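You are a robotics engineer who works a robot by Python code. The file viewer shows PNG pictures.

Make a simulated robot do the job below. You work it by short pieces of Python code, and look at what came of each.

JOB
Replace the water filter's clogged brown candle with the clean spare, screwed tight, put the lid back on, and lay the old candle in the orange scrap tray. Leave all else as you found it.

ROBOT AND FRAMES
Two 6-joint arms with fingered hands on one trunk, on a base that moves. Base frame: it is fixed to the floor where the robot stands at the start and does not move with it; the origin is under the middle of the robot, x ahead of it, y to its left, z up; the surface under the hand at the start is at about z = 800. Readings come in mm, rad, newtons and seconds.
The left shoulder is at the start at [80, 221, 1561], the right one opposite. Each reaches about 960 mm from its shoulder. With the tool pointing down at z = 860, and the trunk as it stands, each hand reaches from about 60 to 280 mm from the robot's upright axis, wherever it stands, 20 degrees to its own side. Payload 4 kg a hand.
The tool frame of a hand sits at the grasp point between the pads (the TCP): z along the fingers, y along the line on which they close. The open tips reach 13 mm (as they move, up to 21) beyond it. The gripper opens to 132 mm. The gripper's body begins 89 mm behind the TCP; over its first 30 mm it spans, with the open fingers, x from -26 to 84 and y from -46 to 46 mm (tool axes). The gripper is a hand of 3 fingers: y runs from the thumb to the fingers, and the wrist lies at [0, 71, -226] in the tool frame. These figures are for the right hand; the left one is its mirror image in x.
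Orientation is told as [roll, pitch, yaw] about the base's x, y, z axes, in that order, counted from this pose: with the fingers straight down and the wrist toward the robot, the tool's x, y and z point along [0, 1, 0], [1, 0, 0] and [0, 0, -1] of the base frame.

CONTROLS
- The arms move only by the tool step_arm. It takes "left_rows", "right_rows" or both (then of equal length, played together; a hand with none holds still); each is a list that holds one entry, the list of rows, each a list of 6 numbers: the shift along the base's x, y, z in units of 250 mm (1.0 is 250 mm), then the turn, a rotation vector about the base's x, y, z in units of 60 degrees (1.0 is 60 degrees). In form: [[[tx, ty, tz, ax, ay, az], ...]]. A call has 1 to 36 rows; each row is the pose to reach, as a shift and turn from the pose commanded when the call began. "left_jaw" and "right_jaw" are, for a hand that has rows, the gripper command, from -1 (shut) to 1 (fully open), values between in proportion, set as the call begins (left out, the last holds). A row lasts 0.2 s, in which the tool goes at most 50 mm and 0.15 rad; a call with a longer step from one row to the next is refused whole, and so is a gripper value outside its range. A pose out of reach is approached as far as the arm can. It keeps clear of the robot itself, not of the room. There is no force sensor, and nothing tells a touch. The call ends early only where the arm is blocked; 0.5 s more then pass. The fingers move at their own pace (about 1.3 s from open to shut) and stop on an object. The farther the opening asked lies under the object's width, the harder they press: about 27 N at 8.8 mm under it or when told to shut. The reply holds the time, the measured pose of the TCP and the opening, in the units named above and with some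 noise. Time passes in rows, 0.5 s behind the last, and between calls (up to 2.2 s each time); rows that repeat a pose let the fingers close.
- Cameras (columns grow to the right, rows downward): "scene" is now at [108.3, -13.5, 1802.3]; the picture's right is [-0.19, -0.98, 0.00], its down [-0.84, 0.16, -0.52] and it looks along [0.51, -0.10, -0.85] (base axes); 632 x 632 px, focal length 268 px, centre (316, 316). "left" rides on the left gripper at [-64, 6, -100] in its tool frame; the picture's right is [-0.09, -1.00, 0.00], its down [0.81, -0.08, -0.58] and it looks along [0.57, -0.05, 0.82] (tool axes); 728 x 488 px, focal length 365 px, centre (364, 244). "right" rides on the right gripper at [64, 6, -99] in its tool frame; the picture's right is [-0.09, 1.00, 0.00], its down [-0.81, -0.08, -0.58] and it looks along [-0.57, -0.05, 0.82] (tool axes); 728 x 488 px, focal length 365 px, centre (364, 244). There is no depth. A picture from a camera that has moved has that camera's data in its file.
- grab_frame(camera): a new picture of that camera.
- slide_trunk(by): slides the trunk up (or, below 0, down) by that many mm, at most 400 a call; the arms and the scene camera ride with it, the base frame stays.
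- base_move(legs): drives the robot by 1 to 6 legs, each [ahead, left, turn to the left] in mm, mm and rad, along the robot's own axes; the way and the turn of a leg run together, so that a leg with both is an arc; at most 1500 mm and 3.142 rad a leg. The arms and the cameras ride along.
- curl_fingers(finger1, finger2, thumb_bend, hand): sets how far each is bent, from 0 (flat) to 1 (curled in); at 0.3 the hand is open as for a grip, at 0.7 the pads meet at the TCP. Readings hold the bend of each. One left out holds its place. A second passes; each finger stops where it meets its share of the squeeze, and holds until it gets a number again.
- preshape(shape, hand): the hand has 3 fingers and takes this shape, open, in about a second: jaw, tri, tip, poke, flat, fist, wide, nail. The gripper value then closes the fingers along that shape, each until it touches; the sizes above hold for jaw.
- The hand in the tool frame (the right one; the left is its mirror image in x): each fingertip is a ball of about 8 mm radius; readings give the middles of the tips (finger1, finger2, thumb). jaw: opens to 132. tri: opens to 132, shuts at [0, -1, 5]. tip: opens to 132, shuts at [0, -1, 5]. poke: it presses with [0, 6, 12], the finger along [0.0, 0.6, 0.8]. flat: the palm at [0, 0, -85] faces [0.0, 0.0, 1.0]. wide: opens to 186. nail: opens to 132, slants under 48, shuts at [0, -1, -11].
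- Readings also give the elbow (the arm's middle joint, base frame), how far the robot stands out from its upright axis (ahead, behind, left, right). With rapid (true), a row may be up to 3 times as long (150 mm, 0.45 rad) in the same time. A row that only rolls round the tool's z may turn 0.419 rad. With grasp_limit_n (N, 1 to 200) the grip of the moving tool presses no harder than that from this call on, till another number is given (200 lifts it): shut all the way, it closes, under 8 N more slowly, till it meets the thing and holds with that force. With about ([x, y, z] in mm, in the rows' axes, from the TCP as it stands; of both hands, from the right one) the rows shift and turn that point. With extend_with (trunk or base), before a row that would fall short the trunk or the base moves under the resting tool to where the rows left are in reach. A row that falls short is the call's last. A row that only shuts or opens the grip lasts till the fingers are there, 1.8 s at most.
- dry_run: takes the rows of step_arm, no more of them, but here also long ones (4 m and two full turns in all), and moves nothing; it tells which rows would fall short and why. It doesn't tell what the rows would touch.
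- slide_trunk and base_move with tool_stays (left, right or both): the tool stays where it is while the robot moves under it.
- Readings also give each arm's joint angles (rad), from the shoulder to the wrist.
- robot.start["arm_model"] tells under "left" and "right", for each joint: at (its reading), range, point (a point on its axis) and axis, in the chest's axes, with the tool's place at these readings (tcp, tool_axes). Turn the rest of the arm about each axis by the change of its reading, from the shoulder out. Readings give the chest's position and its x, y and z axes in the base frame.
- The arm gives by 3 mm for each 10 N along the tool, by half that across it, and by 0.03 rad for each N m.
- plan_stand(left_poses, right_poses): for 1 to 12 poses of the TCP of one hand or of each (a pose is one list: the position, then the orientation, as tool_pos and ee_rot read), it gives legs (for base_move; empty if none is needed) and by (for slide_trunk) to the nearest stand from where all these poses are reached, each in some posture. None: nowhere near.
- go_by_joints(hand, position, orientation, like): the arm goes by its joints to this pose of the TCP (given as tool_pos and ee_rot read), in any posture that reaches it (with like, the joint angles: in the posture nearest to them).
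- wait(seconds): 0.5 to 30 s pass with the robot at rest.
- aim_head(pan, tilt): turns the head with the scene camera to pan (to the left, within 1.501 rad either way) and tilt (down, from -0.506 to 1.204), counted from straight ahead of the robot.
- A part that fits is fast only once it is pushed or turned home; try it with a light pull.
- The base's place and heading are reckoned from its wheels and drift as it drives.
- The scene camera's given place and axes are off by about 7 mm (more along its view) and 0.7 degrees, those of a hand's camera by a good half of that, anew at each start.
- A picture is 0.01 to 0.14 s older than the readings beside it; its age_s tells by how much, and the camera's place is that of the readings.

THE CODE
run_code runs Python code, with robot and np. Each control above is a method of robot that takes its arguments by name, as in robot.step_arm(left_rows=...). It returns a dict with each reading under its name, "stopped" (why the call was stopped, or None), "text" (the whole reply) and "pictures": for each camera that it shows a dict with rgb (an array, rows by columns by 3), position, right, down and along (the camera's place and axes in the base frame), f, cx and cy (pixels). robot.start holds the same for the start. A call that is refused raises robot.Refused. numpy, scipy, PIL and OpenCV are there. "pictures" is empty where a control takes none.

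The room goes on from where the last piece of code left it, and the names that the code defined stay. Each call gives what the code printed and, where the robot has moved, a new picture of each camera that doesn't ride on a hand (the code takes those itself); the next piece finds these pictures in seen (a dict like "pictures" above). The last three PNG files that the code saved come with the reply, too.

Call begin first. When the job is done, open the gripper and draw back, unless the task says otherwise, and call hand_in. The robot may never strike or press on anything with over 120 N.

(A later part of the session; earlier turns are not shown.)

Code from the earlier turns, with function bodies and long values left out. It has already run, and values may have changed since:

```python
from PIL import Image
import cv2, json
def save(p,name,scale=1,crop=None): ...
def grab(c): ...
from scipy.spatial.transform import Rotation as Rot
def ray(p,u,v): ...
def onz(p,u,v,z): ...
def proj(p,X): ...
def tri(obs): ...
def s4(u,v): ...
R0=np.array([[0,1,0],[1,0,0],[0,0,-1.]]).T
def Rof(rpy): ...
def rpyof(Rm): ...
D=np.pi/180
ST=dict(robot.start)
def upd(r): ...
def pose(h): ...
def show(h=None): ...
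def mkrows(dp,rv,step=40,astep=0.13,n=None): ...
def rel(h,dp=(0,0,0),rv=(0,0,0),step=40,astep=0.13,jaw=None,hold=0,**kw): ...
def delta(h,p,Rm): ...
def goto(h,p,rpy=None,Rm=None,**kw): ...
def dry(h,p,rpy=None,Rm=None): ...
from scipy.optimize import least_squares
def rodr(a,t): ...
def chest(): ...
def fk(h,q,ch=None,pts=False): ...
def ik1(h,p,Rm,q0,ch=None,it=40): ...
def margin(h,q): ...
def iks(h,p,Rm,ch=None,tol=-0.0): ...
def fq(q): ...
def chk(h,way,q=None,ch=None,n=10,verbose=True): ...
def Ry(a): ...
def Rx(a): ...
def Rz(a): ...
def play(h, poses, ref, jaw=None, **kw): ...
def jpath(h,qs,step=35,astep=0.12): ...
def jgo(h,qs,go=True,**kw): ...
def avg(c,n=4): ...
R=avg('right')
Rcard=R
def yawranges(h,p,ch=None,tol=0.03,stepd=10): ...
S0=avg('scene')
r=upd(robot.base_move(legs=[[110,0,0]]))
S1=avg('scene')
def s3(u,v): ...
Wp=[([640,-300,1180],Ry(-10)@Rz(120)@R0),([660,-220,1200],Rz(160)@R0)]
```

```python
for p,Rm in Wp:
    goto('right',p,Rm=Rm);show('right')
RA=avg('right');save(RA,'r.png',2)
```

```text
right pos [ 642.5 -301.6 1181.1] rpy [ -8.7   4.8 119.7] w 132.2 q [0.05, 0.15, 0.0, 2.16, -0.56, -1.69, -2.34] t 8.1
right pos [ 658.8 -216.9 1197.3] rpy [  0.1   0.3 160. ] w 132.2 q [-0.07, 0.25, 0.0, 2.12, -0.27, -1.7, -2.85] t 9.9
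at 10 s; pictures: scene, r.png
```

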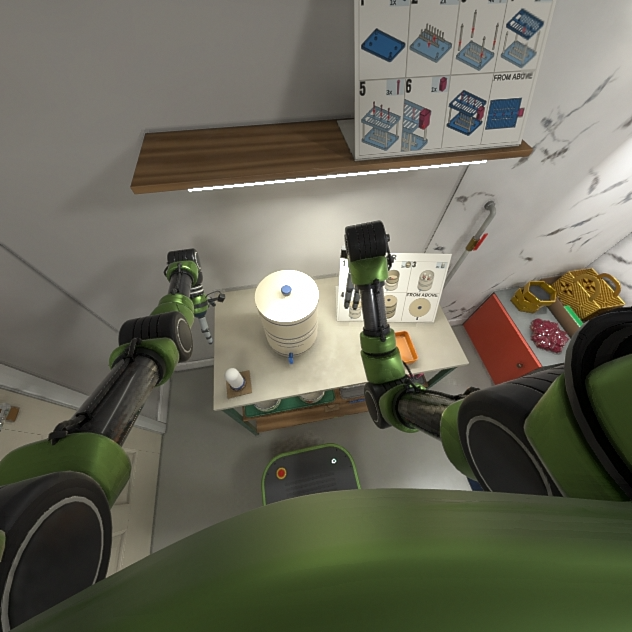

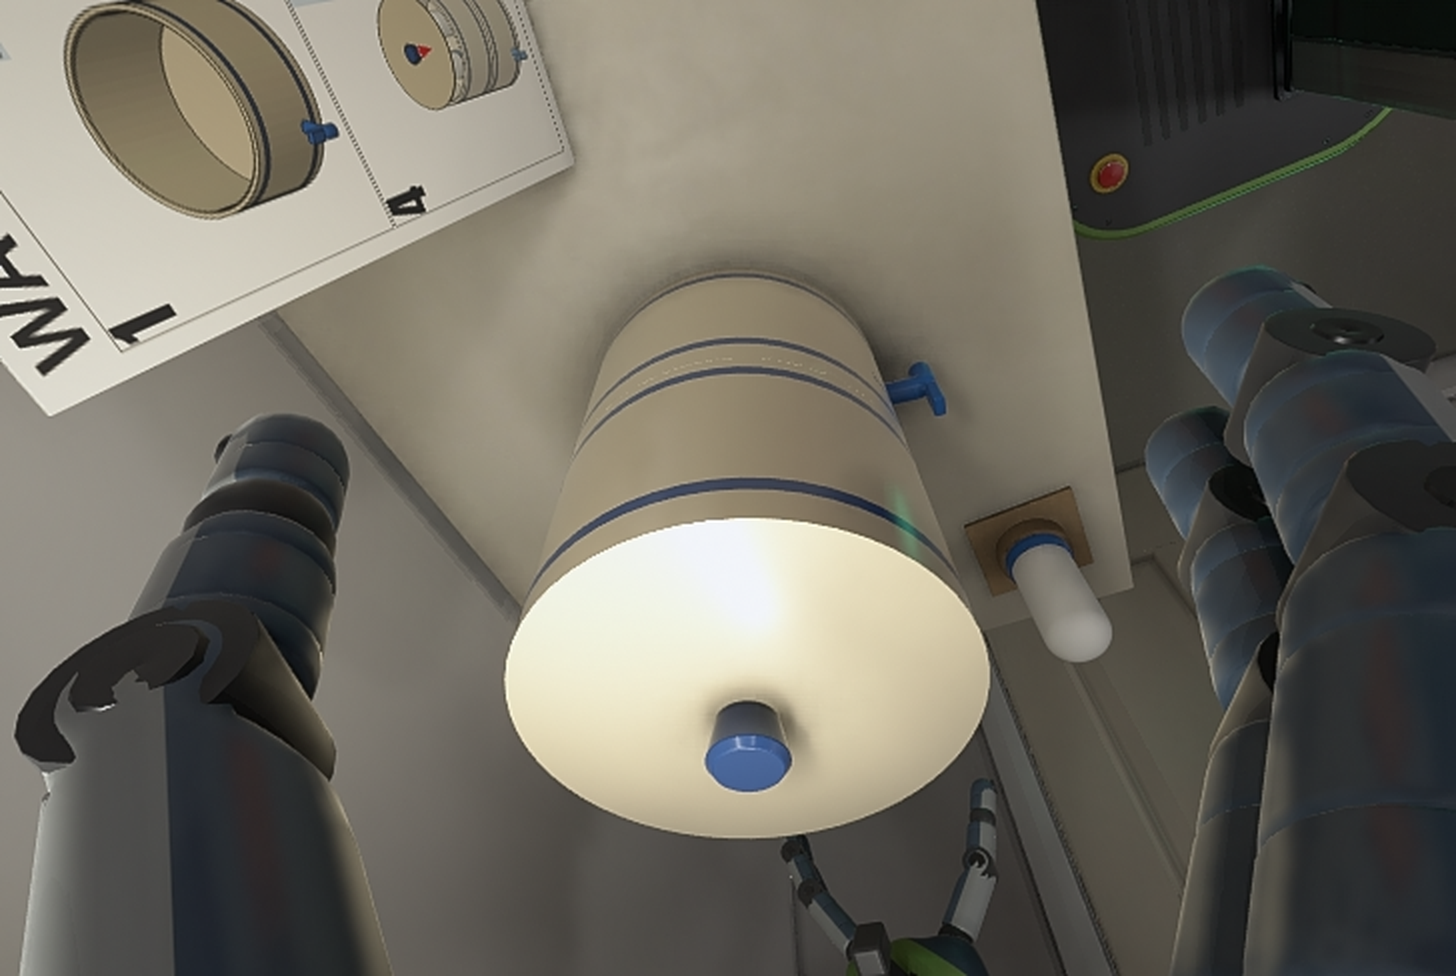

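```python
print(tri([(RA,748/2,765/2),(S1,*s3(498,687)),(S0,*s3(485,610))]))
W2=[([700,-90,1180],Rz(130)@R0),([750,-20,1160],Rz(160)@R0)]
chk('right',W2)
goto('right',W2[0][0],Rm=W2[0][1]);show('right');RB=avg('right');save(RB,'rb.png',2)
goto('right',W2[1][0],Rm=W2[1][1]);show('right');RC=avg('right');save(RC,'rc.png',2)
```

```text
(array([ 748.2,  -16.3, 1109.7]), [array([-3.8,  5.2]), array([0.1, 0.9]), array([0.4, 0.7])])
[ 700.  -90. 1180.] True [-0.38  0.45  1.74 -0.69 -1.85 -2.20] min margin 0.15 j5
[ 750.  -20. 1160.] True [-0.43  0.53  1.54 -0.47 -1.53 -2.48] min margin 0.19 j5
right pos [ 699.7  -93.  1181.3] rpy [ -0.1  -0.4 129.8] w 132.2 q [-0.38, 0.44, 0.0, 1.76, -0.68, -1.86, -2.21] t 12.3
right pos [ 750.6  -18.6 1159.6] rpy [  0.1   0.4 160.1] w 132.2 q [-0.44, 0.52, 0.0, 1.56, -0.47, -1.53, -2.48] t 13.8
at 14 s; pictures: scene, rb.png, rc.png
```

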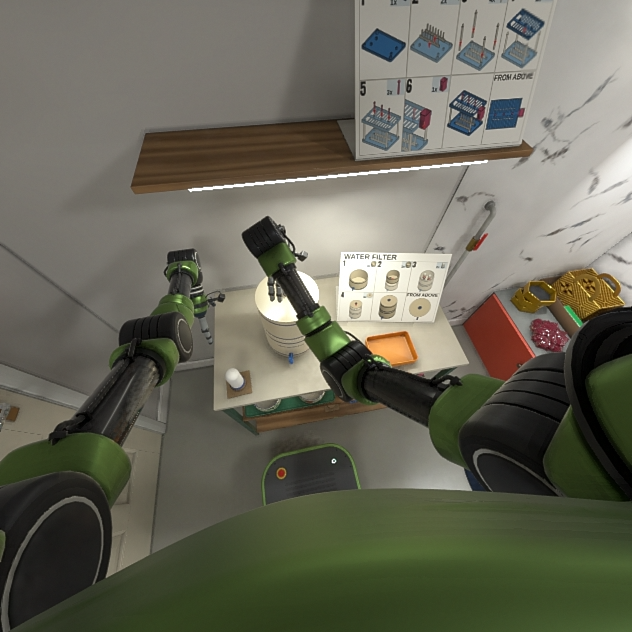

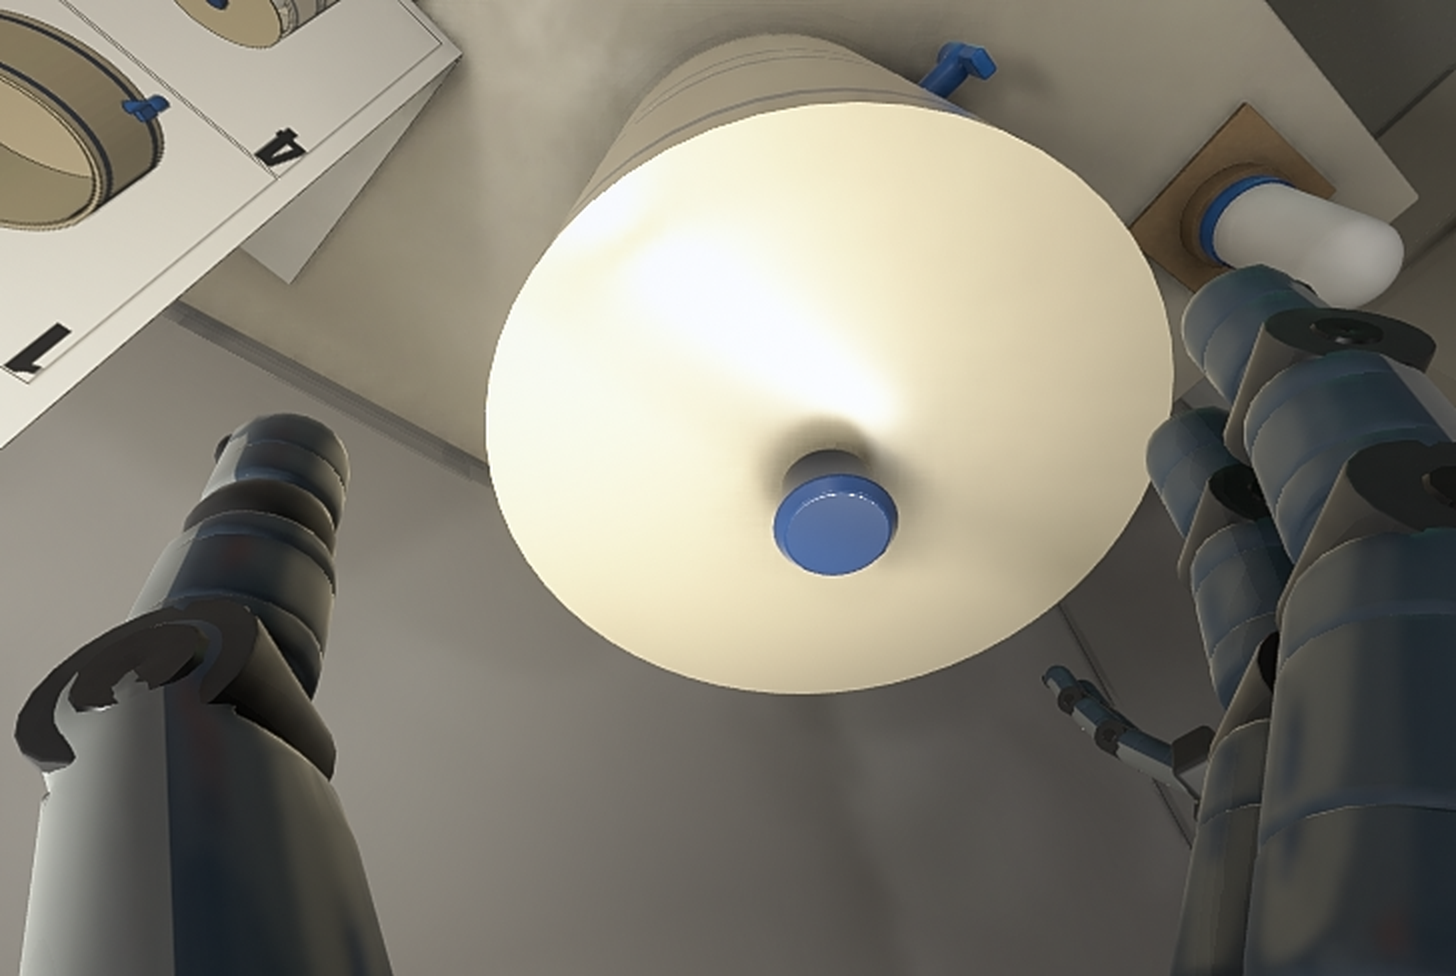

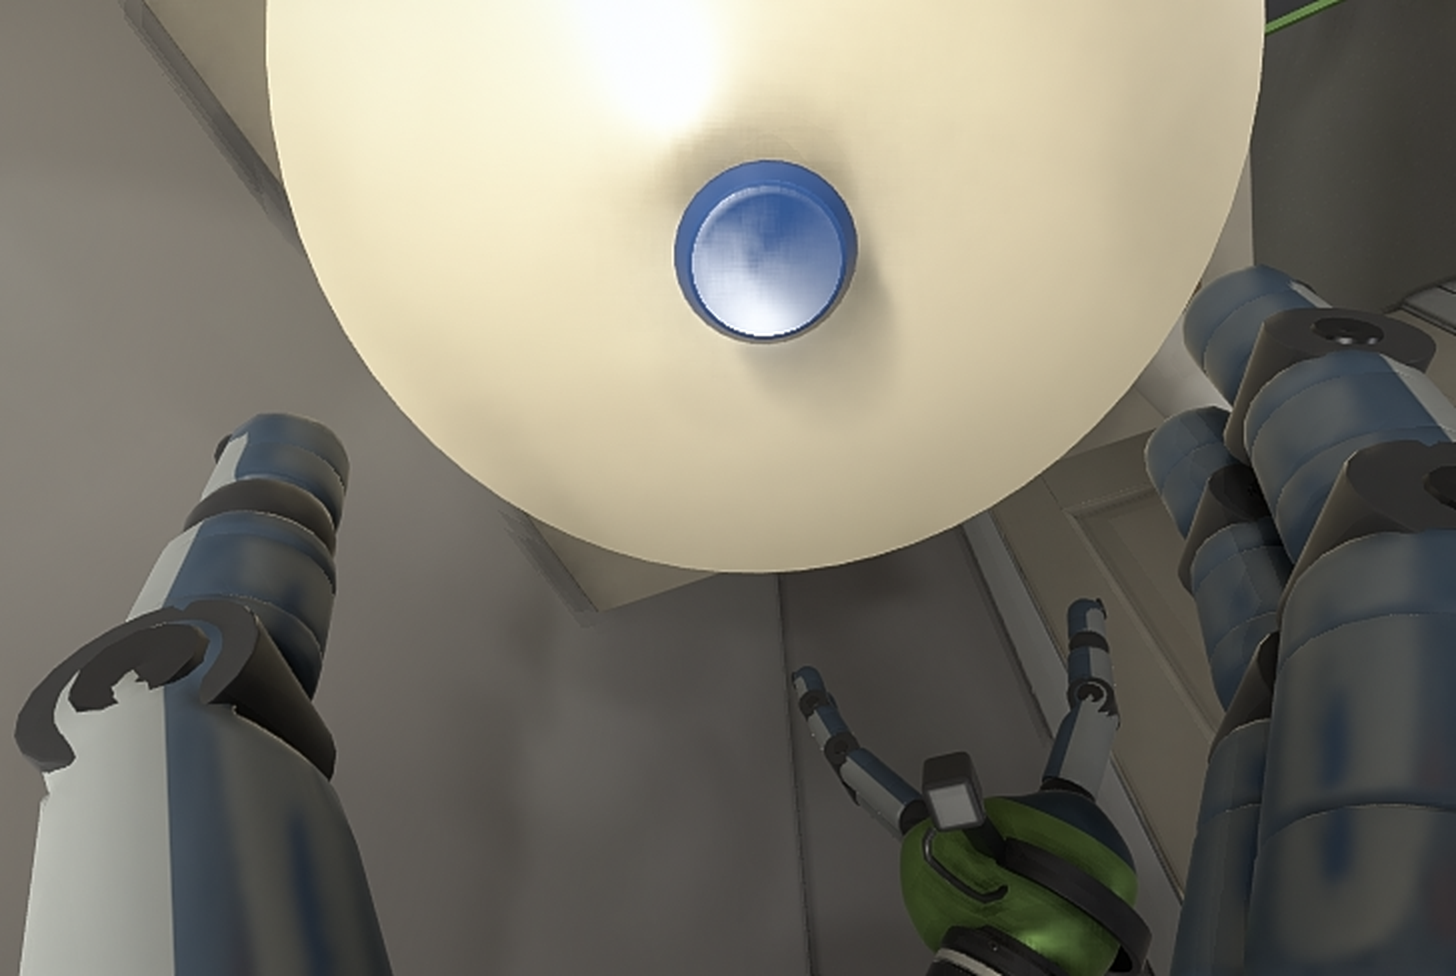

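```python
from scipy.ndimage import map_coordinates, gaussian_filter
from PIL import ImageDraw
def circ(c,r,n=120,a0=0,a1=360):
    t=np.linspace(a0,a1,n,endpoint=False)*D
    return np.stack([c[0]+r*np.cos(t),c[1]+r*np.sin(t),np.full(n,c[2])],1)
def snap(p,uv,w=4,thr=12,chan=None,sign=0):
    im=p['rgb'].astype(float)
    if chan is not None: im=chan(im)[...,None]
    tg=np.gradient(uv,axis=0);nr=np.stack([tg[:,1],-tg[:,0]],1);nr/=np.linalg.norm(nr,axis=1)[:,None]
    s=np.arange(-w,w+.01,.25);out=[]
    H,W=im.shape[:2]
    for a,n in zip(uv,nr):
        P=a+s[:,None]*n
        if P.min()<2 or P[:,0].max()>W-3 or P[:,1].max()>H-3: continue
        v=np.stack([map_coordinates(im[...,c],[P[:,1]-.5,P[:,0]-.5],order=1) for c in range(im.shape[2])],1)
        g=gaussian_filter(v,(2,0),order=(1,0))*4
        g=np.linalg.norm(g,axis=1) if sign==0 else sign*g[:,0]
        i=g.argmax()
        if g[i]>thr and 1<i<len(s)-2: out.append(P[i])
    return np.array(out).reshape(-1,2)
def backz(p,uv,z):
    uv=np.asarray(uv,float)
    d=np.array(p['along'])+np.outer((uv[:,0]-p['cx'])/p['f'],p['right'])+np.outer((uv[:,1]-p['cy'])/p['f'],p['down'])
    o=np.array(p['position']);return o+d*((z-o[2])/d[:,2])[:,None]
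def cres(p,uv,c,r):
    X=backz(p,uv,c[2]);v=X[:,:2]-c[:2];Y=X.copy();Y[:,:2]=c[:2]+v/np.linalg.norm(v,axis=1)[:,None]*r
    T=np.stack([-v[:,1],v[:,0],0*v[:,0]],1);T/=np.linalg.norm(T,axis=1)[:,None]
    a=proj(p,Y);t=proj(p,Y+T*.1)-a;t/=np.linalg.norm(t,axis=1)[:,None]
    e=uv-a;return e[:,0]*t[:,1]-e[:,1]*t[:,0]
def fitc(obs,x0,fixz=None,fixr=None):
    def un(x): return np.array([x[0],x[1],x[2] if fixz is None else fixz]),(x[3] if fixr is None else fixr)
    f=lambda x:np.concatenate([cres(p,uv,*un(x)) for p,uv in obs])
    s=least_squares(f,x0,loss='soft_l1',f_scale=.5);c,r=un(s.x)
    return np.r_[c,r],np.median(np.abs(s.fun))
def overlay(p,name,curves=(),pts=(),scale=2,crop=None):
    im=Image.fromarray(p['rgb']);o=np.zeros(2)
    if crop: im=im.crop(crop);o=np.array(crop[:2])
    im=im.resize((int(im.width*scale),int(im.height*scale)),Image.LANCZOS);d=ImageDraw.Draw(im)
    cols=['red','lime','cyan','magenta','yellow','orange']
    for i,C in enumerate(curves):
        for a in (proj(p,C).reshape(-1,2)-o)*scale: d.ellipse([a[0]-1,a[1]-1,a[0]+1,a[1]+1],fill=cols[i%6])
    for i,uv in enumerate(pts):
        for a in (np.array(uv).reshape(-1,2)-o)*scale: d.ellipse([a[0]-1,a[1]-1,a[0]+1,a[1]+1],fill=cols[(i+3)%6])
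    im.save(name)
man={'A':(RA,np.array([(505,680),(750,518),(990,670),(750,838),(570,570),(930,570),(570,785),(920,785)])/2),
'B':(RB,np.array([(486,420),(850,102),(1173,370),(810,693),(600,200),(1090,185),(590,615),(1040,620)])/2),
'C':(RC,np.array([(266,50),(300,245),(500,508),(760,572),(1043,473),(1252,140),(1265,30)])/2)}
x,e=fitc(list(man.values()),[750,-15,1080,110]);print(x,e)
lidobs=[]
for k,(p,uv) in man.items():
    xi,e=fitc([(p,uv)],x,fixz=x[2]);u=snap(p,proj(p,circ(xi[:3],xi[3])),3);lidobs.append((p,u));print(k,xi,e,len(u),fitc([(p,u)],x,fixz=x[2]))
print(fitc(lidobs,x))
print(tri([(RA,748/2,765/2),(RB,835/2,533/2),(RC,767/2,260/2)]))
```

```text
[ 737.6  -30.4 1087.1  106.6] 1.287854211121164
A [ 738.   -30.9 1087.1  106. ] 0.2978548773965747 120 (array([ 738.7,  -29.8, 1087.1,  106.7]), np.float64(0.3340205437833679))
B [ 734.   -29.9 1087.1  105.7] 0.9857848003812639 117 (array([ 734.6,  -30.3, 1087.1,  105.9]), np.float64(0.23547194858071818))
C [ 736.9  -32.7 1087.1  106.2] 0.6976875787927178 76 (array([ 736.7,  -33.1, 1087.1,  105.8]), np.float64(0.0680872628785108))
(array([ 736.2,  -32.7, 1088.8,  104.9]), np.float64(1.3322964500740855))
(array([ 735.4,  -32.9, 1118.2]), [array([ 1.9, -0.4]), array([-4.1,  0.5]), array([1.5, 2.8])])
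at 14 s; pictures: none, as the robot has not moved
```

```python
def jawv(w): return w/66-1
def setjaw(h,w,n=1,**kw):
    return upd(robot.step_arm(**{h+'_rows':[[[0,0,0,0,0,0]]*n],h+'_jaw':float(np.clip(jawv(w),-1,1))},**kw))
FP={}
for w in (90,70,50,36):
    setjaw('right',w);print(w,ST['right_width'],ST['right_fingertips'],ST['right_bend'])
    FP[w]=(avg('right',2),dict(ST))
save(FP[70][0],'a.png',1.5);save(FP[36][0],'b.png',1.5)
c=np.array([738,-30,0.])
overlay(RA,'c.png',[circ([738.5,-30,1118],15,40),circ([738.5,-30,1113],18.5,40),circ([738.5,-30,1092],16,40)],scale=10,crop=(335,330,415,410))
```

```text
90 89.2 [[12.2, 52.7, 4.6], [-12.4, 53.3, 5.2], [-0.3, -54.4, 3.4]] [0.43, 0.43, 0.43]
70 69.0 [[12.1, 42.8, 4.9], [-11.8, 43.5, 5.0], [0.0, -43.0, 4.3]] [0.49, 0.49, 0.49]
50 48.2 [[12.1, 33.1, 5.0], [-12.6, 33.7, 5.4], [-0.1, -31.9, 3.9]] [0.55, 0.55, 0.56]
36 35.5 [[12.0, 25.3, 5.1], [-12.7, 26.2, 4.8], [0.0, -25.8, 4.0]] [0.59, 0.59, 0.6]
at 19 s; pictures: scene, a.png, b.png, c.png
```

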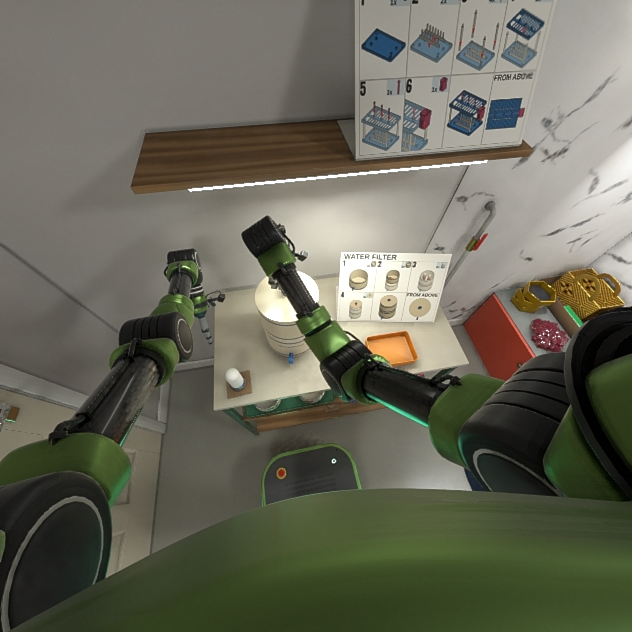

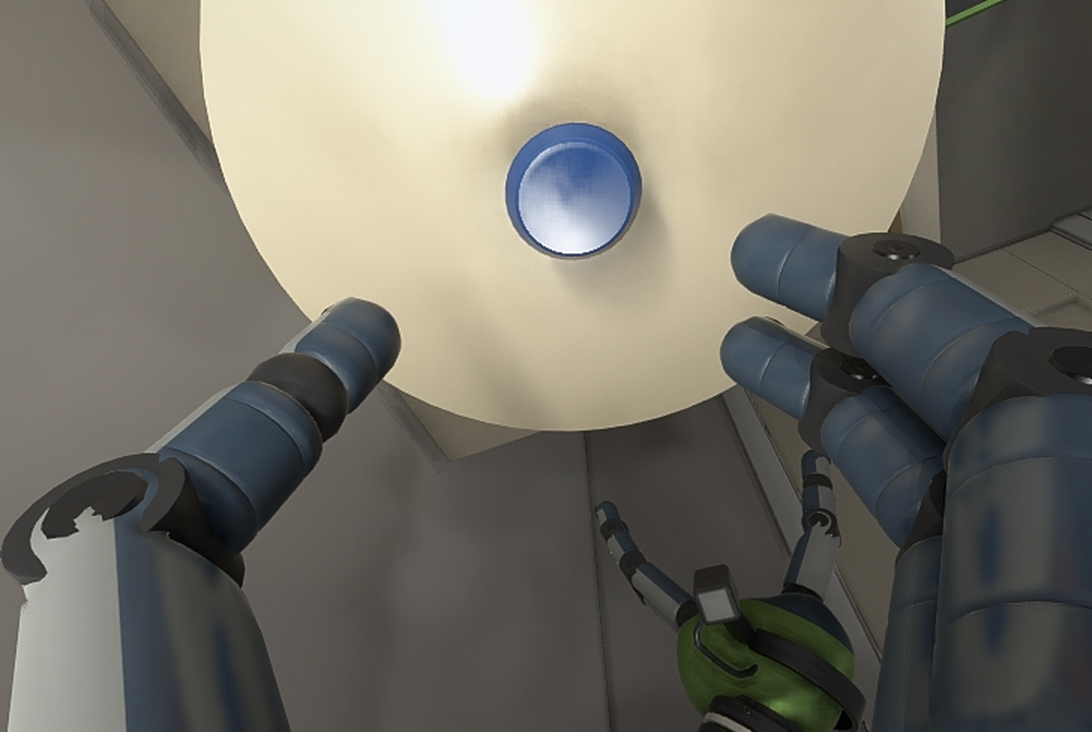

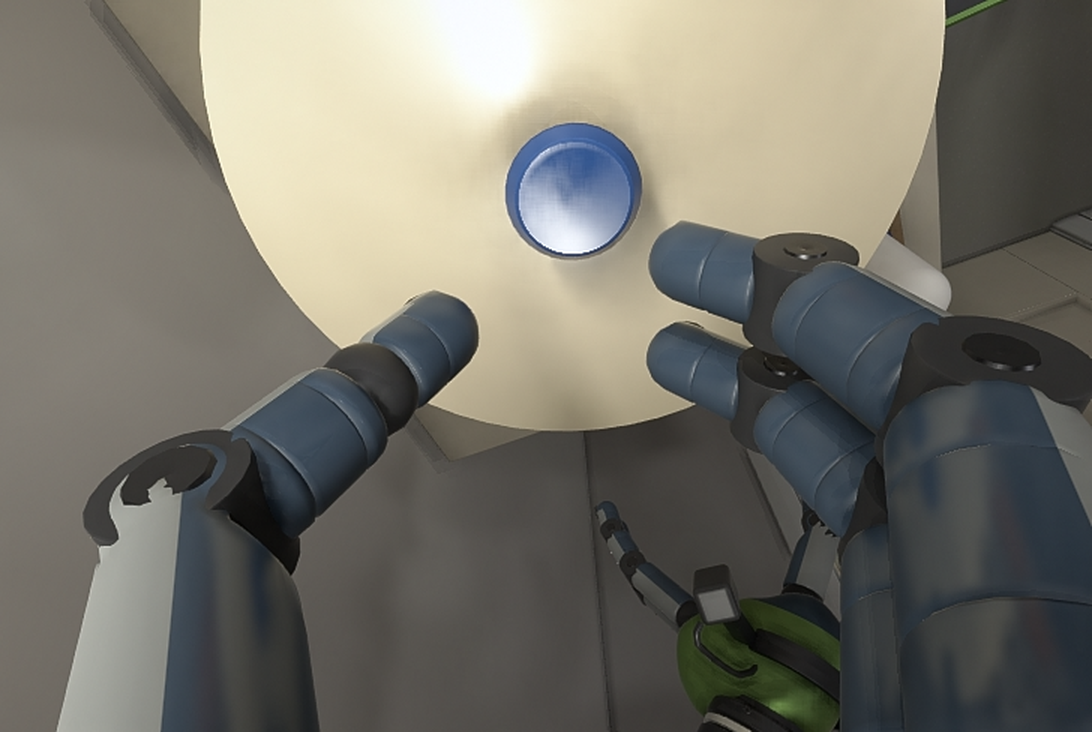

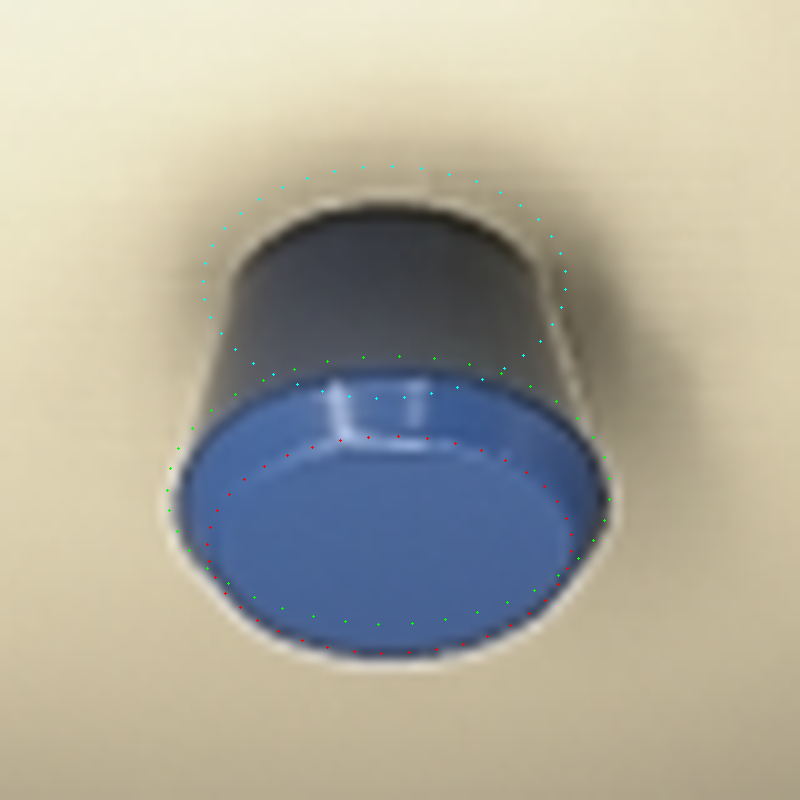

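```python
def sphere_outline(p,c,r,n=40):
    o=np.array(p['position']);d=c-o;L_=np.linalg.norm(d);d/=L_
    a=np.cross(d,[0,0,1.]);a/=np.linalg.norm(a);b=np.cross(d,a)
    t=np.linspace(0,2*np.pi,n,endpoint=False)
    cc=c-d*r*r/L_;rr=r*np.sqrt(1-r*r/L_**2)
    return cc+rr*(np.outer(np.cos(t),a)+np.outer(np.sin(t),b))
def tipsw(h,st=None):
    st=st or ST
    return np.array(st[h+'_tool_pos'])+np.array(st[h+'_fingertips'])@Rof(st[h+'_ee_rot']).T
for w,n in((70,'a.png'),(36,'b.png')):
    p,st=FP[w];overlay(p,n,[sphere_outline(p,t,8) for t in tipsw('right',st)],scale=4,crop=(200,130,560,300))
    Rm=Rof(st['right_ee_rot']);print(Rm.T@(p['position']-st['right_tool_pos']),np.round(Rm.T@p['right']*1000),np.round(Rm.T@p['down']*1000),np.round(Rm.T@p['along']*1000))
r=robot.grab_frame(camera='right');print(r.keys());print(r['text'])
```

```text
[ 65.1   6.7 -97.8] [-95. 995.  -1.] [-815.  -78. -575.] [-572.  -53.  818.]
[ 65.1   6.7 -97.8] [-95. 995.  -1.] [-815.  -78. -575.] [-572.  -53.  818.]
dict_keys(['stopped', 'text', 'taken', 'pictures'])
taken
at 19 s; pictures: a.png, b.png
```

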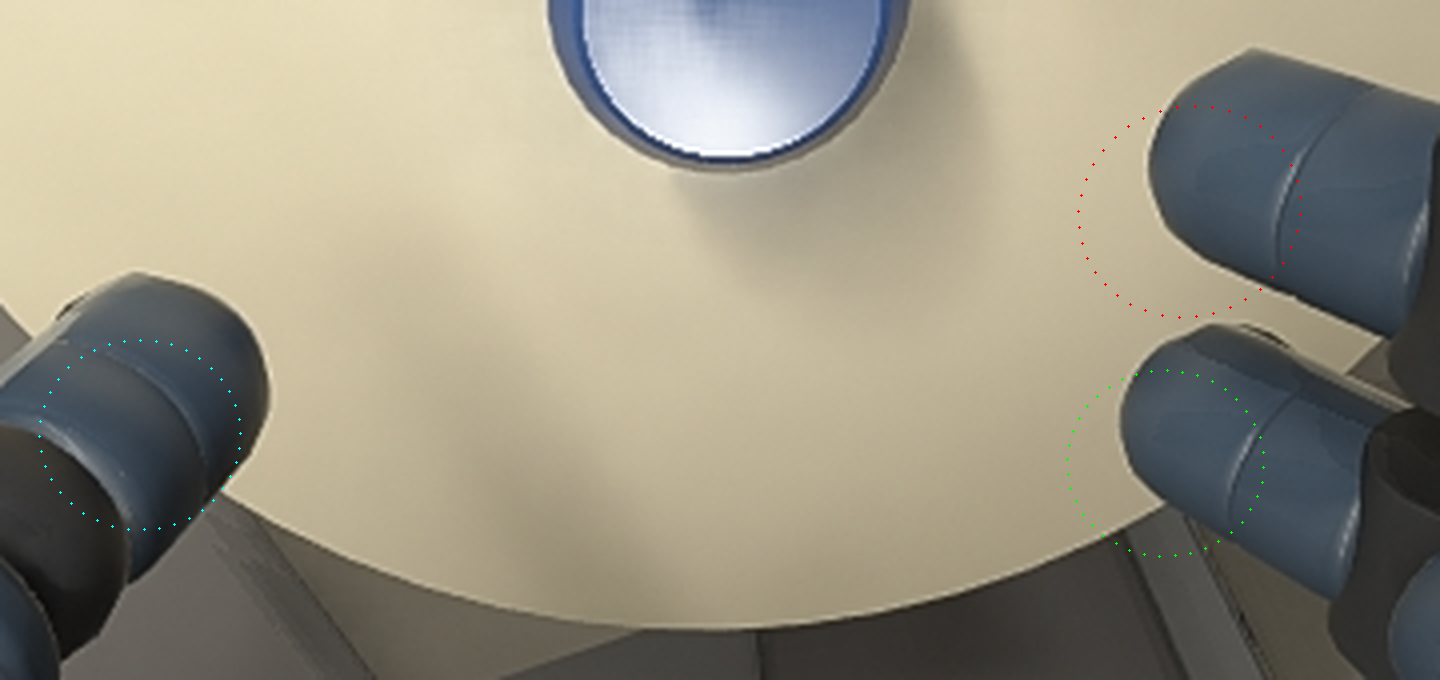

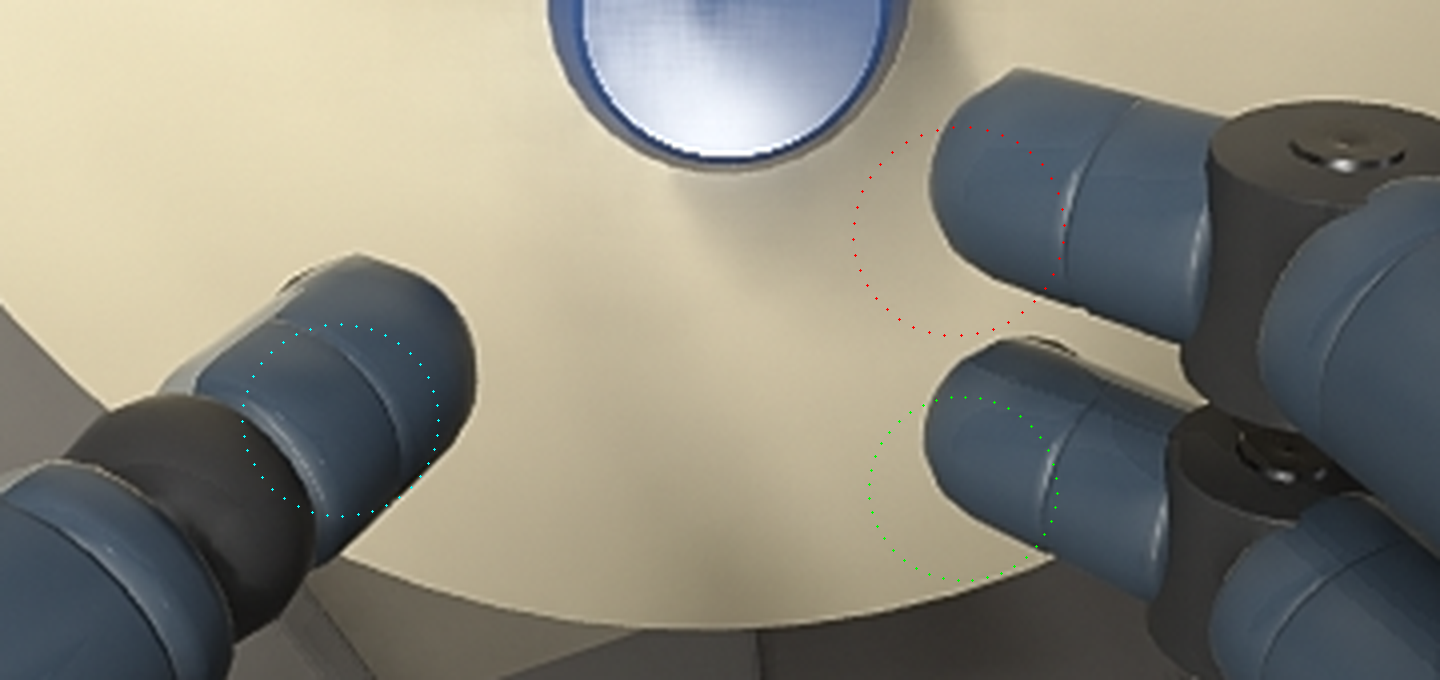

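```python
for p,pos,rpy in [(RA,[658.8,-216.9,1197.3],[0.1,0.3,160]),(RB,[699.7,-93,1181.3],[-0.1,-0.4,129.8]),(RC,[750.6,-18.6,1159.6],[0.1,0.4,160.1]),(Rcard,[562.2,-360.6,1116.3],[-25,0.3,78.2]),(FP[90][0],FP[90][1]['right_tool_pos'],np.array(FP[90][1]['right_ee_rot'])/D)]:
    Rm=Rof(np.array(rpy)*D);print(Rm.T@(p['position']-pos),np.round(Rm.T@p['right']*1000),np.round(Rm.T@p['down']*1000),np.round(Rm.T@p['along']*1000))
print(robot.start['pictures'].keys())
for i in range(3):
    r=upd(robot.wait(seconds=0.5));p=grab('right');print(ST['right_tool_pos'],ST['right_ee_rot'],p['position'],p['along']*1000,ST['chest position'],ST['right_joint angles'])
```

```text
[  64.9    5.8 -100.2] [-92. 996.  -1.] [-814.  -76. -576.] [-574.  -52.  817.]
[ 65.6   6.6 -99. ] [-90. 996.  -0.] [-816.  -74. -573.] [-570.  -52.  820.]
[ 64.9   5.6 -98.3] [-91. 996.  -2.] [-815.  -76. -574.] [-572.  -51.  819.]
[  64.5    4.7 -100.2] [-95. 996.  -3.] [-814.  -79. -575.] [-573.  -52.  818.]
[ 65.1   6.7 -97.8] [-95. 995.  -1.] [-815.  -78. -575.] [-572.  -53.  818.]
dict_keys(['scene', 'right', 'left'])
[750.5, -18.9, 1159.8] [0.003, 0.004, 2.794] [ 721.8  -77.4 1257.8] [ 247.4  516.3 -819.9] [118.5, 1.8, 1561.0] [-0.436, 0.517, 0.0, 1.559, -0.476, -1.539, -2.475]
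[750.5, -18.9, 1159.8] [0.003, 0.004, 2.794] [ 721.8  -77.4 1257.8] [ 247.4  516.3 -819.9] [118.5, 1.8, 1561.0] [-0.436, 0.517, 0.0, 1.559, -0.476, -1.539, -2.475]
[750.5, -18.9, 1159.8] [0.003, 0.004, 2.794] [ 721.8  -77.4 1257.8] [ 247.4  516.3 -819.9] [118.5, 1.8, 1561.0] [-0.436, 0.517, 0.0, 1.559, -0.476, -1.539, -2.475]
at 20 s; pictures: scene
```

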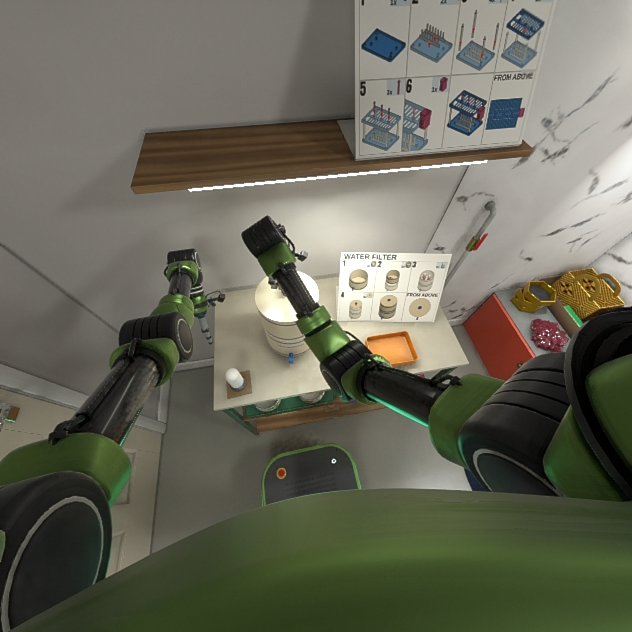

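```python
def corr(p,x):
    A=np.array([p['right'],p['down'],p['along']],float).T
    U,_,Vt=np.linalg.svd(A);A=U@Vt
    q=dict(p);q['position']=np.array(p['position'])+A@x[:3];B=A@Rot.from_rotvec(x[3:6]*D).as_matrix()
    q['right'],q['down'],q['along']=B.T;return q
# nominal mount in the tool frame
MN={'right':dict(position=np.array([64.4,5.8,-99.2]),right=np.array([-.093,.9957,-.001]),down=np.array([-.8148,-.0765,-.5746]),along=np.array([-.572,-.052,.8184]),f=365.3,cx=364,cy=244)}
tipobs=[([0,-43,4.3],(168,378)),([12,43.1,5],(1258,160)),([-12,43.3,5],(1215,418)),([0,-25.8,4.1],(376,360)),([12,25.6,5],(1036,178)),([-12,25.9,5],(1018,432))]
tipobs=[(np.array(a,float),np.array([200+u/4,130+v/4])) for a,(u,v) in tipobs]
# knob outer circle (z~1113): blue/cream edge in views B,C
blue=lambda im:im[...,2]-im[...,0]
kobs=[]
for p,c in((RB,[734,-30.5,1113]),(RC,[736.5,-33,1113])):
    cc=np.array(c,float)
    for it in range(3):
        u=snap(p,proj(p,circ(cc,18,60)),4,thr=8,chan=blue);xx,e=fitc([(p,u)],np.r_[cc,18],fixz=1113);cc=xx[:3]
    print(xx,e,len(u));kobs.append((p,u))
ktop=[(RA,np.array([335+39.2,330+54.6])),(RB,np.array([835/2,534/2])),(RC,np.array([767/2,260/2]))]
def f(x,wt=1):
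    m=x[:6];out=[m[:3]/3,m[3:]/.4]
    for p,u in lidobs: out.append(cres(corr(p,m),u,x[6:9],x[9])/1.5)
    for p,u in ktop: out.append((proj(corr(p,m),[x[6],x[7],x[10]])-u)/.7)
    for a,u in tipobs: out.append((proj(corr(MN['right'],m),a)-u)/3*wt)
    return np.concatenate(out)
for wt in(0,1):
    s=least_squares(f,np.r_[np.zeros(6),736,-32,1088,105,1118],args=(wt,),loss='soft_l1');print(np.round(s.x,2).tolist(),s.cost)
    m=s.x[:6]
    print([np.round(np.median(np.abs(cres(corr(p,m),u,s.x[6:9],s.x[9]))),2) for p,u in lidobs],[proj(corr(p,m),[s.x[6],s.x[7],s.x[10]])-u for p,u in ktop],[proj(corr(MN['right'],m),a)-u for a,u in tipobs])
```

```text
[ 734.7  -29.6 1113.    18. ] 0.2775998645988714 60
[ 736.1  -33.4 1113.    17.7] 0.4384854989599632 60
[-1.15, 9.13, 2.46, 0.38, 0.35, 0.07, 739.2, -27.1, 1092.25, 104.43, 1122.18] 9.250305361345958
[np.float64(0.13), np.float64(0.2), np.float64(0.12)] [array([ 0. , -0.4]), array([ 1. , -0.2]), array([-0.2,  0.9])] [array([ -5.3, -15.1]), array([-11.6, -19.4]), array([ -9.1, -16.3]), array([ -6.4, -14.6]), array([-13.9, -18.8]), array([-11. , -15.7])]
[-1.73, 3.45, 10.69, 0.38, 0.39, 0.11, 739.52, -27.25, 1082.25, 104.46, 1112.14] 21.709010343154873
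[np.float64(0.15), np.float64(0.24), np.float64(0.14)] [array([ 0.2, -0.5]), array([ 1.1, -0.1]), array([0.1, 0.7])] [array([-12.9,   0.6]), array([ 1.4, -7. ]), array([ 1.8, -0.6]), array([-10.3,   0.9]), array([-5.6, -6.1]), array([-3.7,  0.2])]
at 20 s; pictures: none, as the robot has not moved
```

```python
setjaw('right',132)
K=np.array([738,-29,1118.])
VW=[([660,-60,1190],Ry(-25)@Rz(110)@R0),([640,-40,1180],Ry(-35)@Rz(160)@R0),([700,-140,1170],Rx(25)@Ry(-10)@Rz(150)@R0),([690,-40,1190],Rx(-15)@Ry(-15)@Rz(150)@R0),([690,-10,1200],Ry(-10)@Rz(100)@R0)]
qq=None
for w in VW:
    qq,m=chk('right',[w],q=qq);X,RR,P,A=fk('right',qq,pts=True);print('   wrist',P[4],'elbow',P[2])
```

```text
[ 660.  -60. 1190.] True [-0.57  0.23  2.00 -0.97 -1.85 -1.67] min margin 0.15 j5
   wrist [ 542.7    6.4 1384.3] elbow [ 295.9 -152.6 1205. ]
[ 640.  -40. 1180.] True [-0.66 -0.05  2.16 -0.93 -1.18 -2.13] min margin 0.21 j5
   wrist [ 456.1  -15.8 1326.8] elbow [ 208.  -207.3 1184.9]
[ 700. -140. 1170.] True [-0.05  0.20  2.01 -0.05 -1.47 -2.37] min margin 0.39 j3
   wrist [ 600.5 -197.4 1376.8] elbow [ 304.8 -213.3 1201.6]
[ 690.  -40. 1190.] True [-0.61  0.33  1.83 -0.93 -1.56 -2.38] min margin 0.45 j5
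   wrist [ 572.5   46.5 1376.1] elbow [ 321.7 -128.9 1218.9]
[ 690.  -10. 1200.] True [-0.56  0.53  1.64 -0.90 -2.12 -1.64] min margin -0.11 j5
   wrist [ 638.8   59.6 1420.1] elbow [ 381.6 -101.1 1257.5]
at 22 s; pictures: scene
```

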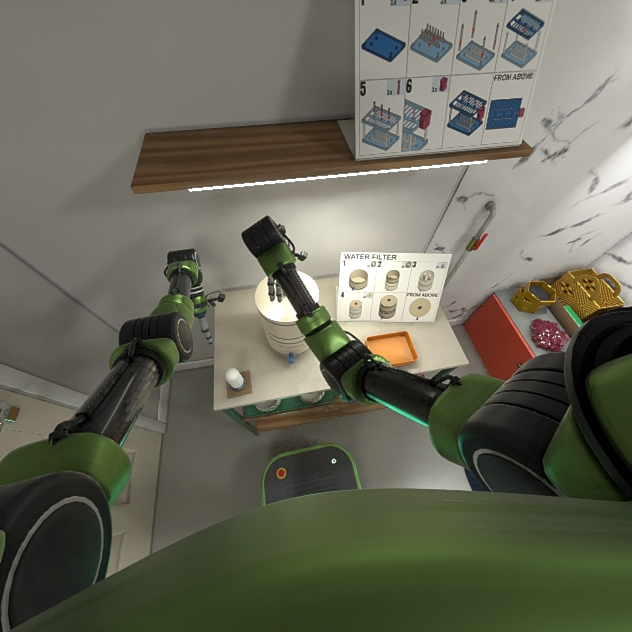

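```python
CV=[]
for p,Rm in VW[:4]:
    r=goto('right',p,Rm=Rm,hold=2);show('right')
    if r['stopped']:break
    CV.append(avg('right',2))
def sheet(ps,name,scale=1):
    ims=[p['rgb'] for p in ps]
    if len(ims)%2: ims.append(ims[0]*0)
    im=np.vstack([np.hstack(ims[i:i+2]) for i in range(0,len(ims),2)])
    save({'rgb':im},name,scale)
sheet(CV,'a.png')
```

```text
right pos [ 659.9  -59.1 1189.4] rpy [-23.8   8.2 108.2] w 131.4 q [-0.58, 0.23, 0.0, 2.01, -0.97, -1.86, -1.66] t 23.8
right pos [ 640.1  -41.3 1179.9] rpy [-13.1  32.6 155.9] w 131.4 q [-0.67, -0.05, 0.0, 2.16, -0.94, -1.19, -2.13] t 25.6
right pos [ 699.3 -140.7 1169.1] rpy [-26.9  -4.3 148.9] w 131.4 q [-0.05, 0.19, 0.0, 2.03, -0.04, -1.47, -2.37] t 27.5
right pos [ 691.1  -39.3 1191.2] rpy [  6.4  20.3 153.6] w 131.4 q [-0.62, 0.33, 0.0, 1.83, -0.94, -1.57, -2.39] t 29.4
at 29 s; pictures: scene, a.png
```

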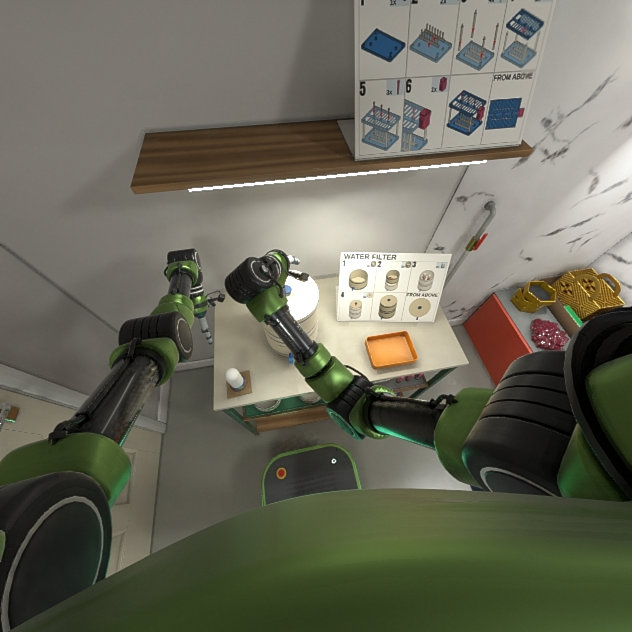

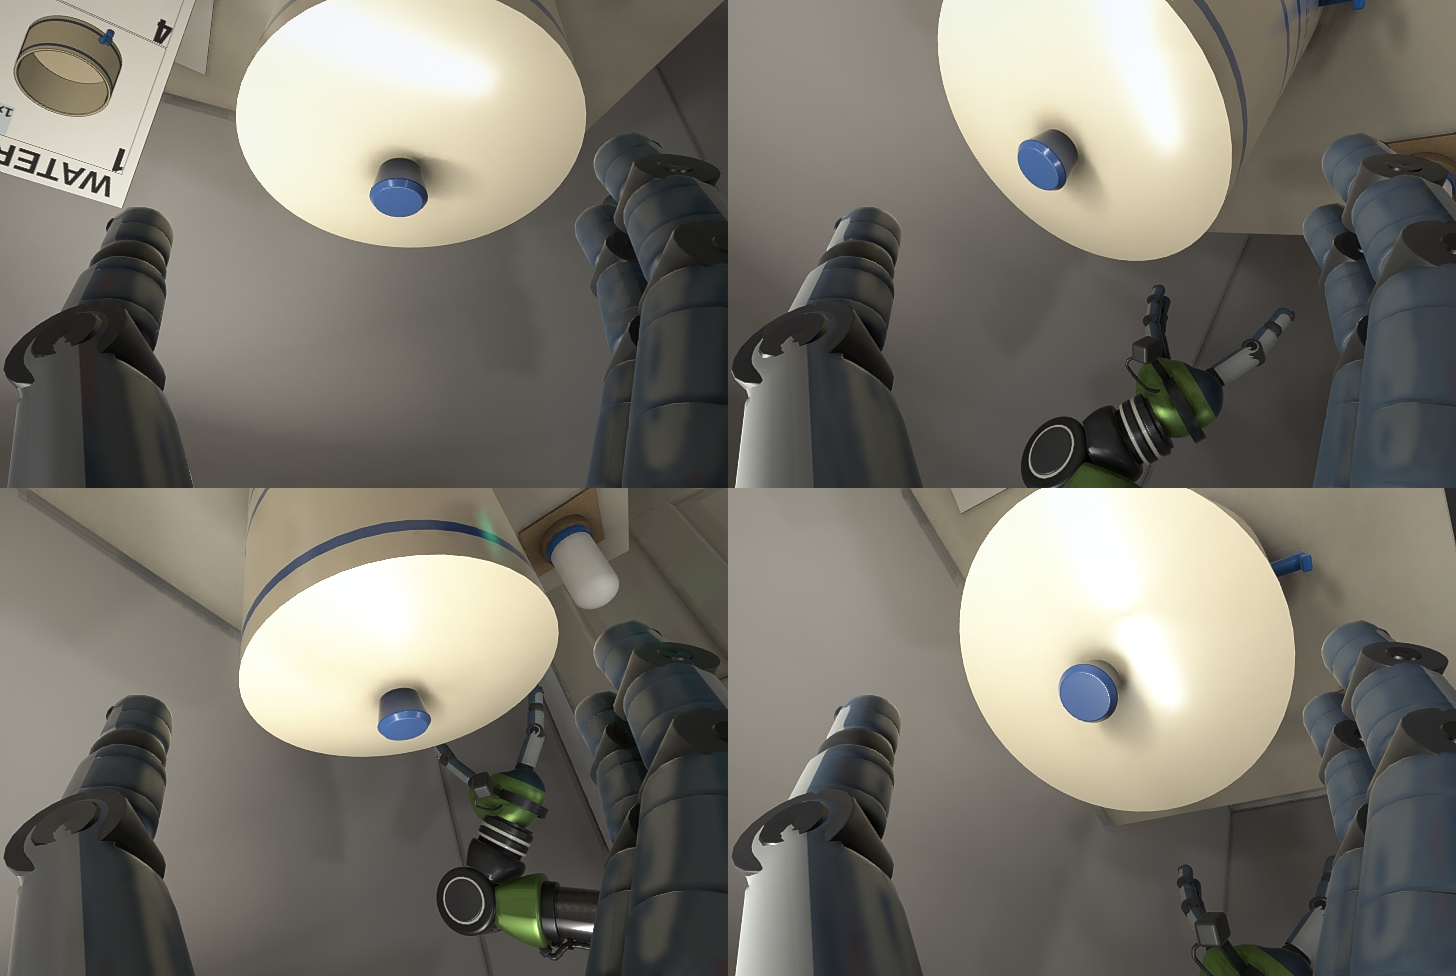

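```python
m=s.x[:6];lo=list(lidobs)
for p in CV:
    pc=corr(p,m);x=s.x[6:10].copy()
    for w in(8,3,2):
        u=snap(pc,proj(pc,circ(x[:3],x[3])),w,thr=20);x,e=fitc([(pc,u)],x,fixz=s.x[8])
    print(x,e,len(u));lo.append((p,u))
kt=ktop+[(CV[0],np.array([398.5,201.5])),(CV[1],np.array([1041.5-728,166])),(CV[2],np.array([404,726.5-488])),(CV[3],np.array([1085-728,696-488]))]
def f(x,wt=1):
    m=x[:6];out=[m[:3]/4,m[3:]/.4]
    for p,u in lo: out.append(cres(corr(p,m),u,x[6:9],x[9])/1.5)
    for p,u in kt: out.append((proj(corr(p,m),[x[6],x[7],x[10]])-u)/1.5)
    for a,u in tipobs: out.append((proj(corr(MN['right'],m),a)-u)/3*wt)
    return np.concatenate(out)
for wt in(0,1):
    s2=least_squares(f,s.x,args=(wt,),loss='soft_l1');print(np.round(s2.x,2).tolist(),s2.cost)
    m=s2.x[:6]
    print([float(np.round(np.median(np.abs(cres(corr(p,m),u,s2.x[6:9],s2.x[9]))),2)) for p,u in lo]);print(np.array([proj(corr(p,m),[s2.x[6],s2.x[7],s2.x[10]])-u for p,u in kt]).T);print(np.array([proj(corr(MN['right'],m),a)-u for a,u in tipobs]).T)
```

```text
[ 742.8  -26.5 1082.2  104.8] 0.2406935020786758 106
[ 739.4  -26.8 1082.2  104.4] 0.0513083273896702 93
[ 741.2  -25.  1082.2  105.5] 0.26425168402663557 120
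[ 741.3  -26.9 1082.2  104.2] 0.025540793333618 105
[-2.77, 4.09, 7.42, 0.46, 0.32, -0.02, 740.48, -28.49, 1083.91, 105.1, 1113.07] 129.92464848278266
[0.22, 1.18, 0.33, 0.26, 0.57, 0.25, 1.06]
[[-0.2 -0.1 -0.4 -0.3 -3.3  1.3  1.7]
 [-1.7  0.2  1.1 -1.5  2.6  0.3 -1.3]]
[[-5.3  0.9  1.6 -4.2 -4.2 -2.5]
 [-0.6 -5.9 -1.4 -0.1 -5.2 -0.8]]
[-3.03, 3.88, 7.43, 0.44, 0.35, -0.0, 740.53, -28.62, 1083.81, 105.12, 1112.92] 134.74620485575298
[0.24, 1.23, 0.35, 0.26, 0.51, 0.26, 1.08]
[[-0.1 -0.1 -0.2 -0.3 -3.1  1.3  1.9]
 [-1.8  0.2  1.2 -1.5  2.6  0.3 -1.3]]
[[-4.7  1.6  2.2 -3.6 -3.5 -1.9]
 [-0.  -5.3 -1.   0.5 -4.6 -0.3]]
at 29 s; pictures: none, as the robot has not moved
```

```python
CAL={'right':s2.x[:6].copy(),'left':np.zeros(6)}
def cam(h,n=3):
    p=corr(avg(h,n),CAL[h]);p['st']=dict(ST);return p
A_,B_,C_=[corr(p,CAL['right']) for p in(RA,RB,RC)];V=[corr(p,CAL['right']) for p in CV]
print('table FL',tri([(A_,1133/2,587/2),(B_,1419/2,197/2),(V[2],629,552-488)]))
print('table BL',tri([(C_,597/2,610/2),(V[3],1115-728,824-488)]))
print('stand1',tri([(A_,1071/2,487/2),(B_,1244/2,103/2)]))
print('card',tri([(A_,574/2,164/2),(B_,462/2,57/2)]))
print('tap',tri([(A_,938/2,410/2),(B_,985/2,72/2)]))
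Rs=corr(R if False else robot.start['pictures']['right'],CAL['right'])
for u,v in [(345,315),(588,300),(592,528),(410,532)]: print('tray',onz(Rs,u/1.5,v/1.5,835))
print('front edge',onz(A_,1036/2,0,800),onz(Rs,188/1.5,0,800),onz(Rs,423/1.5,644/1.5,800))
def ortho(p,z,x0,x1,y0,y1,s=2):
    xs=np.arange(x1,x0,-1/s);ys=np.arange(y1,y0,-1/s)
    X,Y=np.meshgrid(xs,ys,indexing='ij');uv=proj(p,np.stack([X,Y,X*0+z],-1))
    return cv2.remap(p['rgb'],(uv[...,0]-.5).astype('f4'),(uv[...,1]-.5).astype('f4'),cv2.INTER_CUBIC)
im=ortho(A_,800,450,900,-400,320,2)
for x in range(500,900,100): cv2.line(im,(0,(900-x)*2),(im.shape[1],(900-x)*2),(255,0,0),1)
for y in range(-300,320,100): cv2.line(im,((320-y)*2,0),((320-y)*2,im.shape[0]),(255,0,0) if y else (0,255,0),1)
save({'rgb':im},'a.png')
```

```text
table FL (array([496.1, 286.4, 808.8]), [array([0.9, 0.7]), array([-1.2,  0.3]), array([-0.3, -0.6])])
table BL (array([1026.5,  293. ,  782.6]), [array([-0. ,  0.2]), array([ 0. , -0.2])])
stand1 (array([526.7, 152.1, 807. ]), [array([ 0.4, -0. ]), array([-0.5,  0.3])])
card (array([ 762. , -226.6,  804.6]), [array([ 0.4, -0.2]), array([-0.2,  0.4])])
tap (array([608.5,  -2.1, 869.8]), [array([ 0.7, -0.1]), array([-0.7,  0.7])])
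tray [ 523.9 -319.9  835. ]
tray [ 647.8 -322.7  835. ]
tray [ 642.3 -497.9  835. ]
tray [ 517.6 -490.3  835. ]
front edge [ 482.8 -189.3  800. ] [ 486.9 -182.9  800. ] [ 474.9 -695.8  800. ]
at 29 s; pictures: a.png
```

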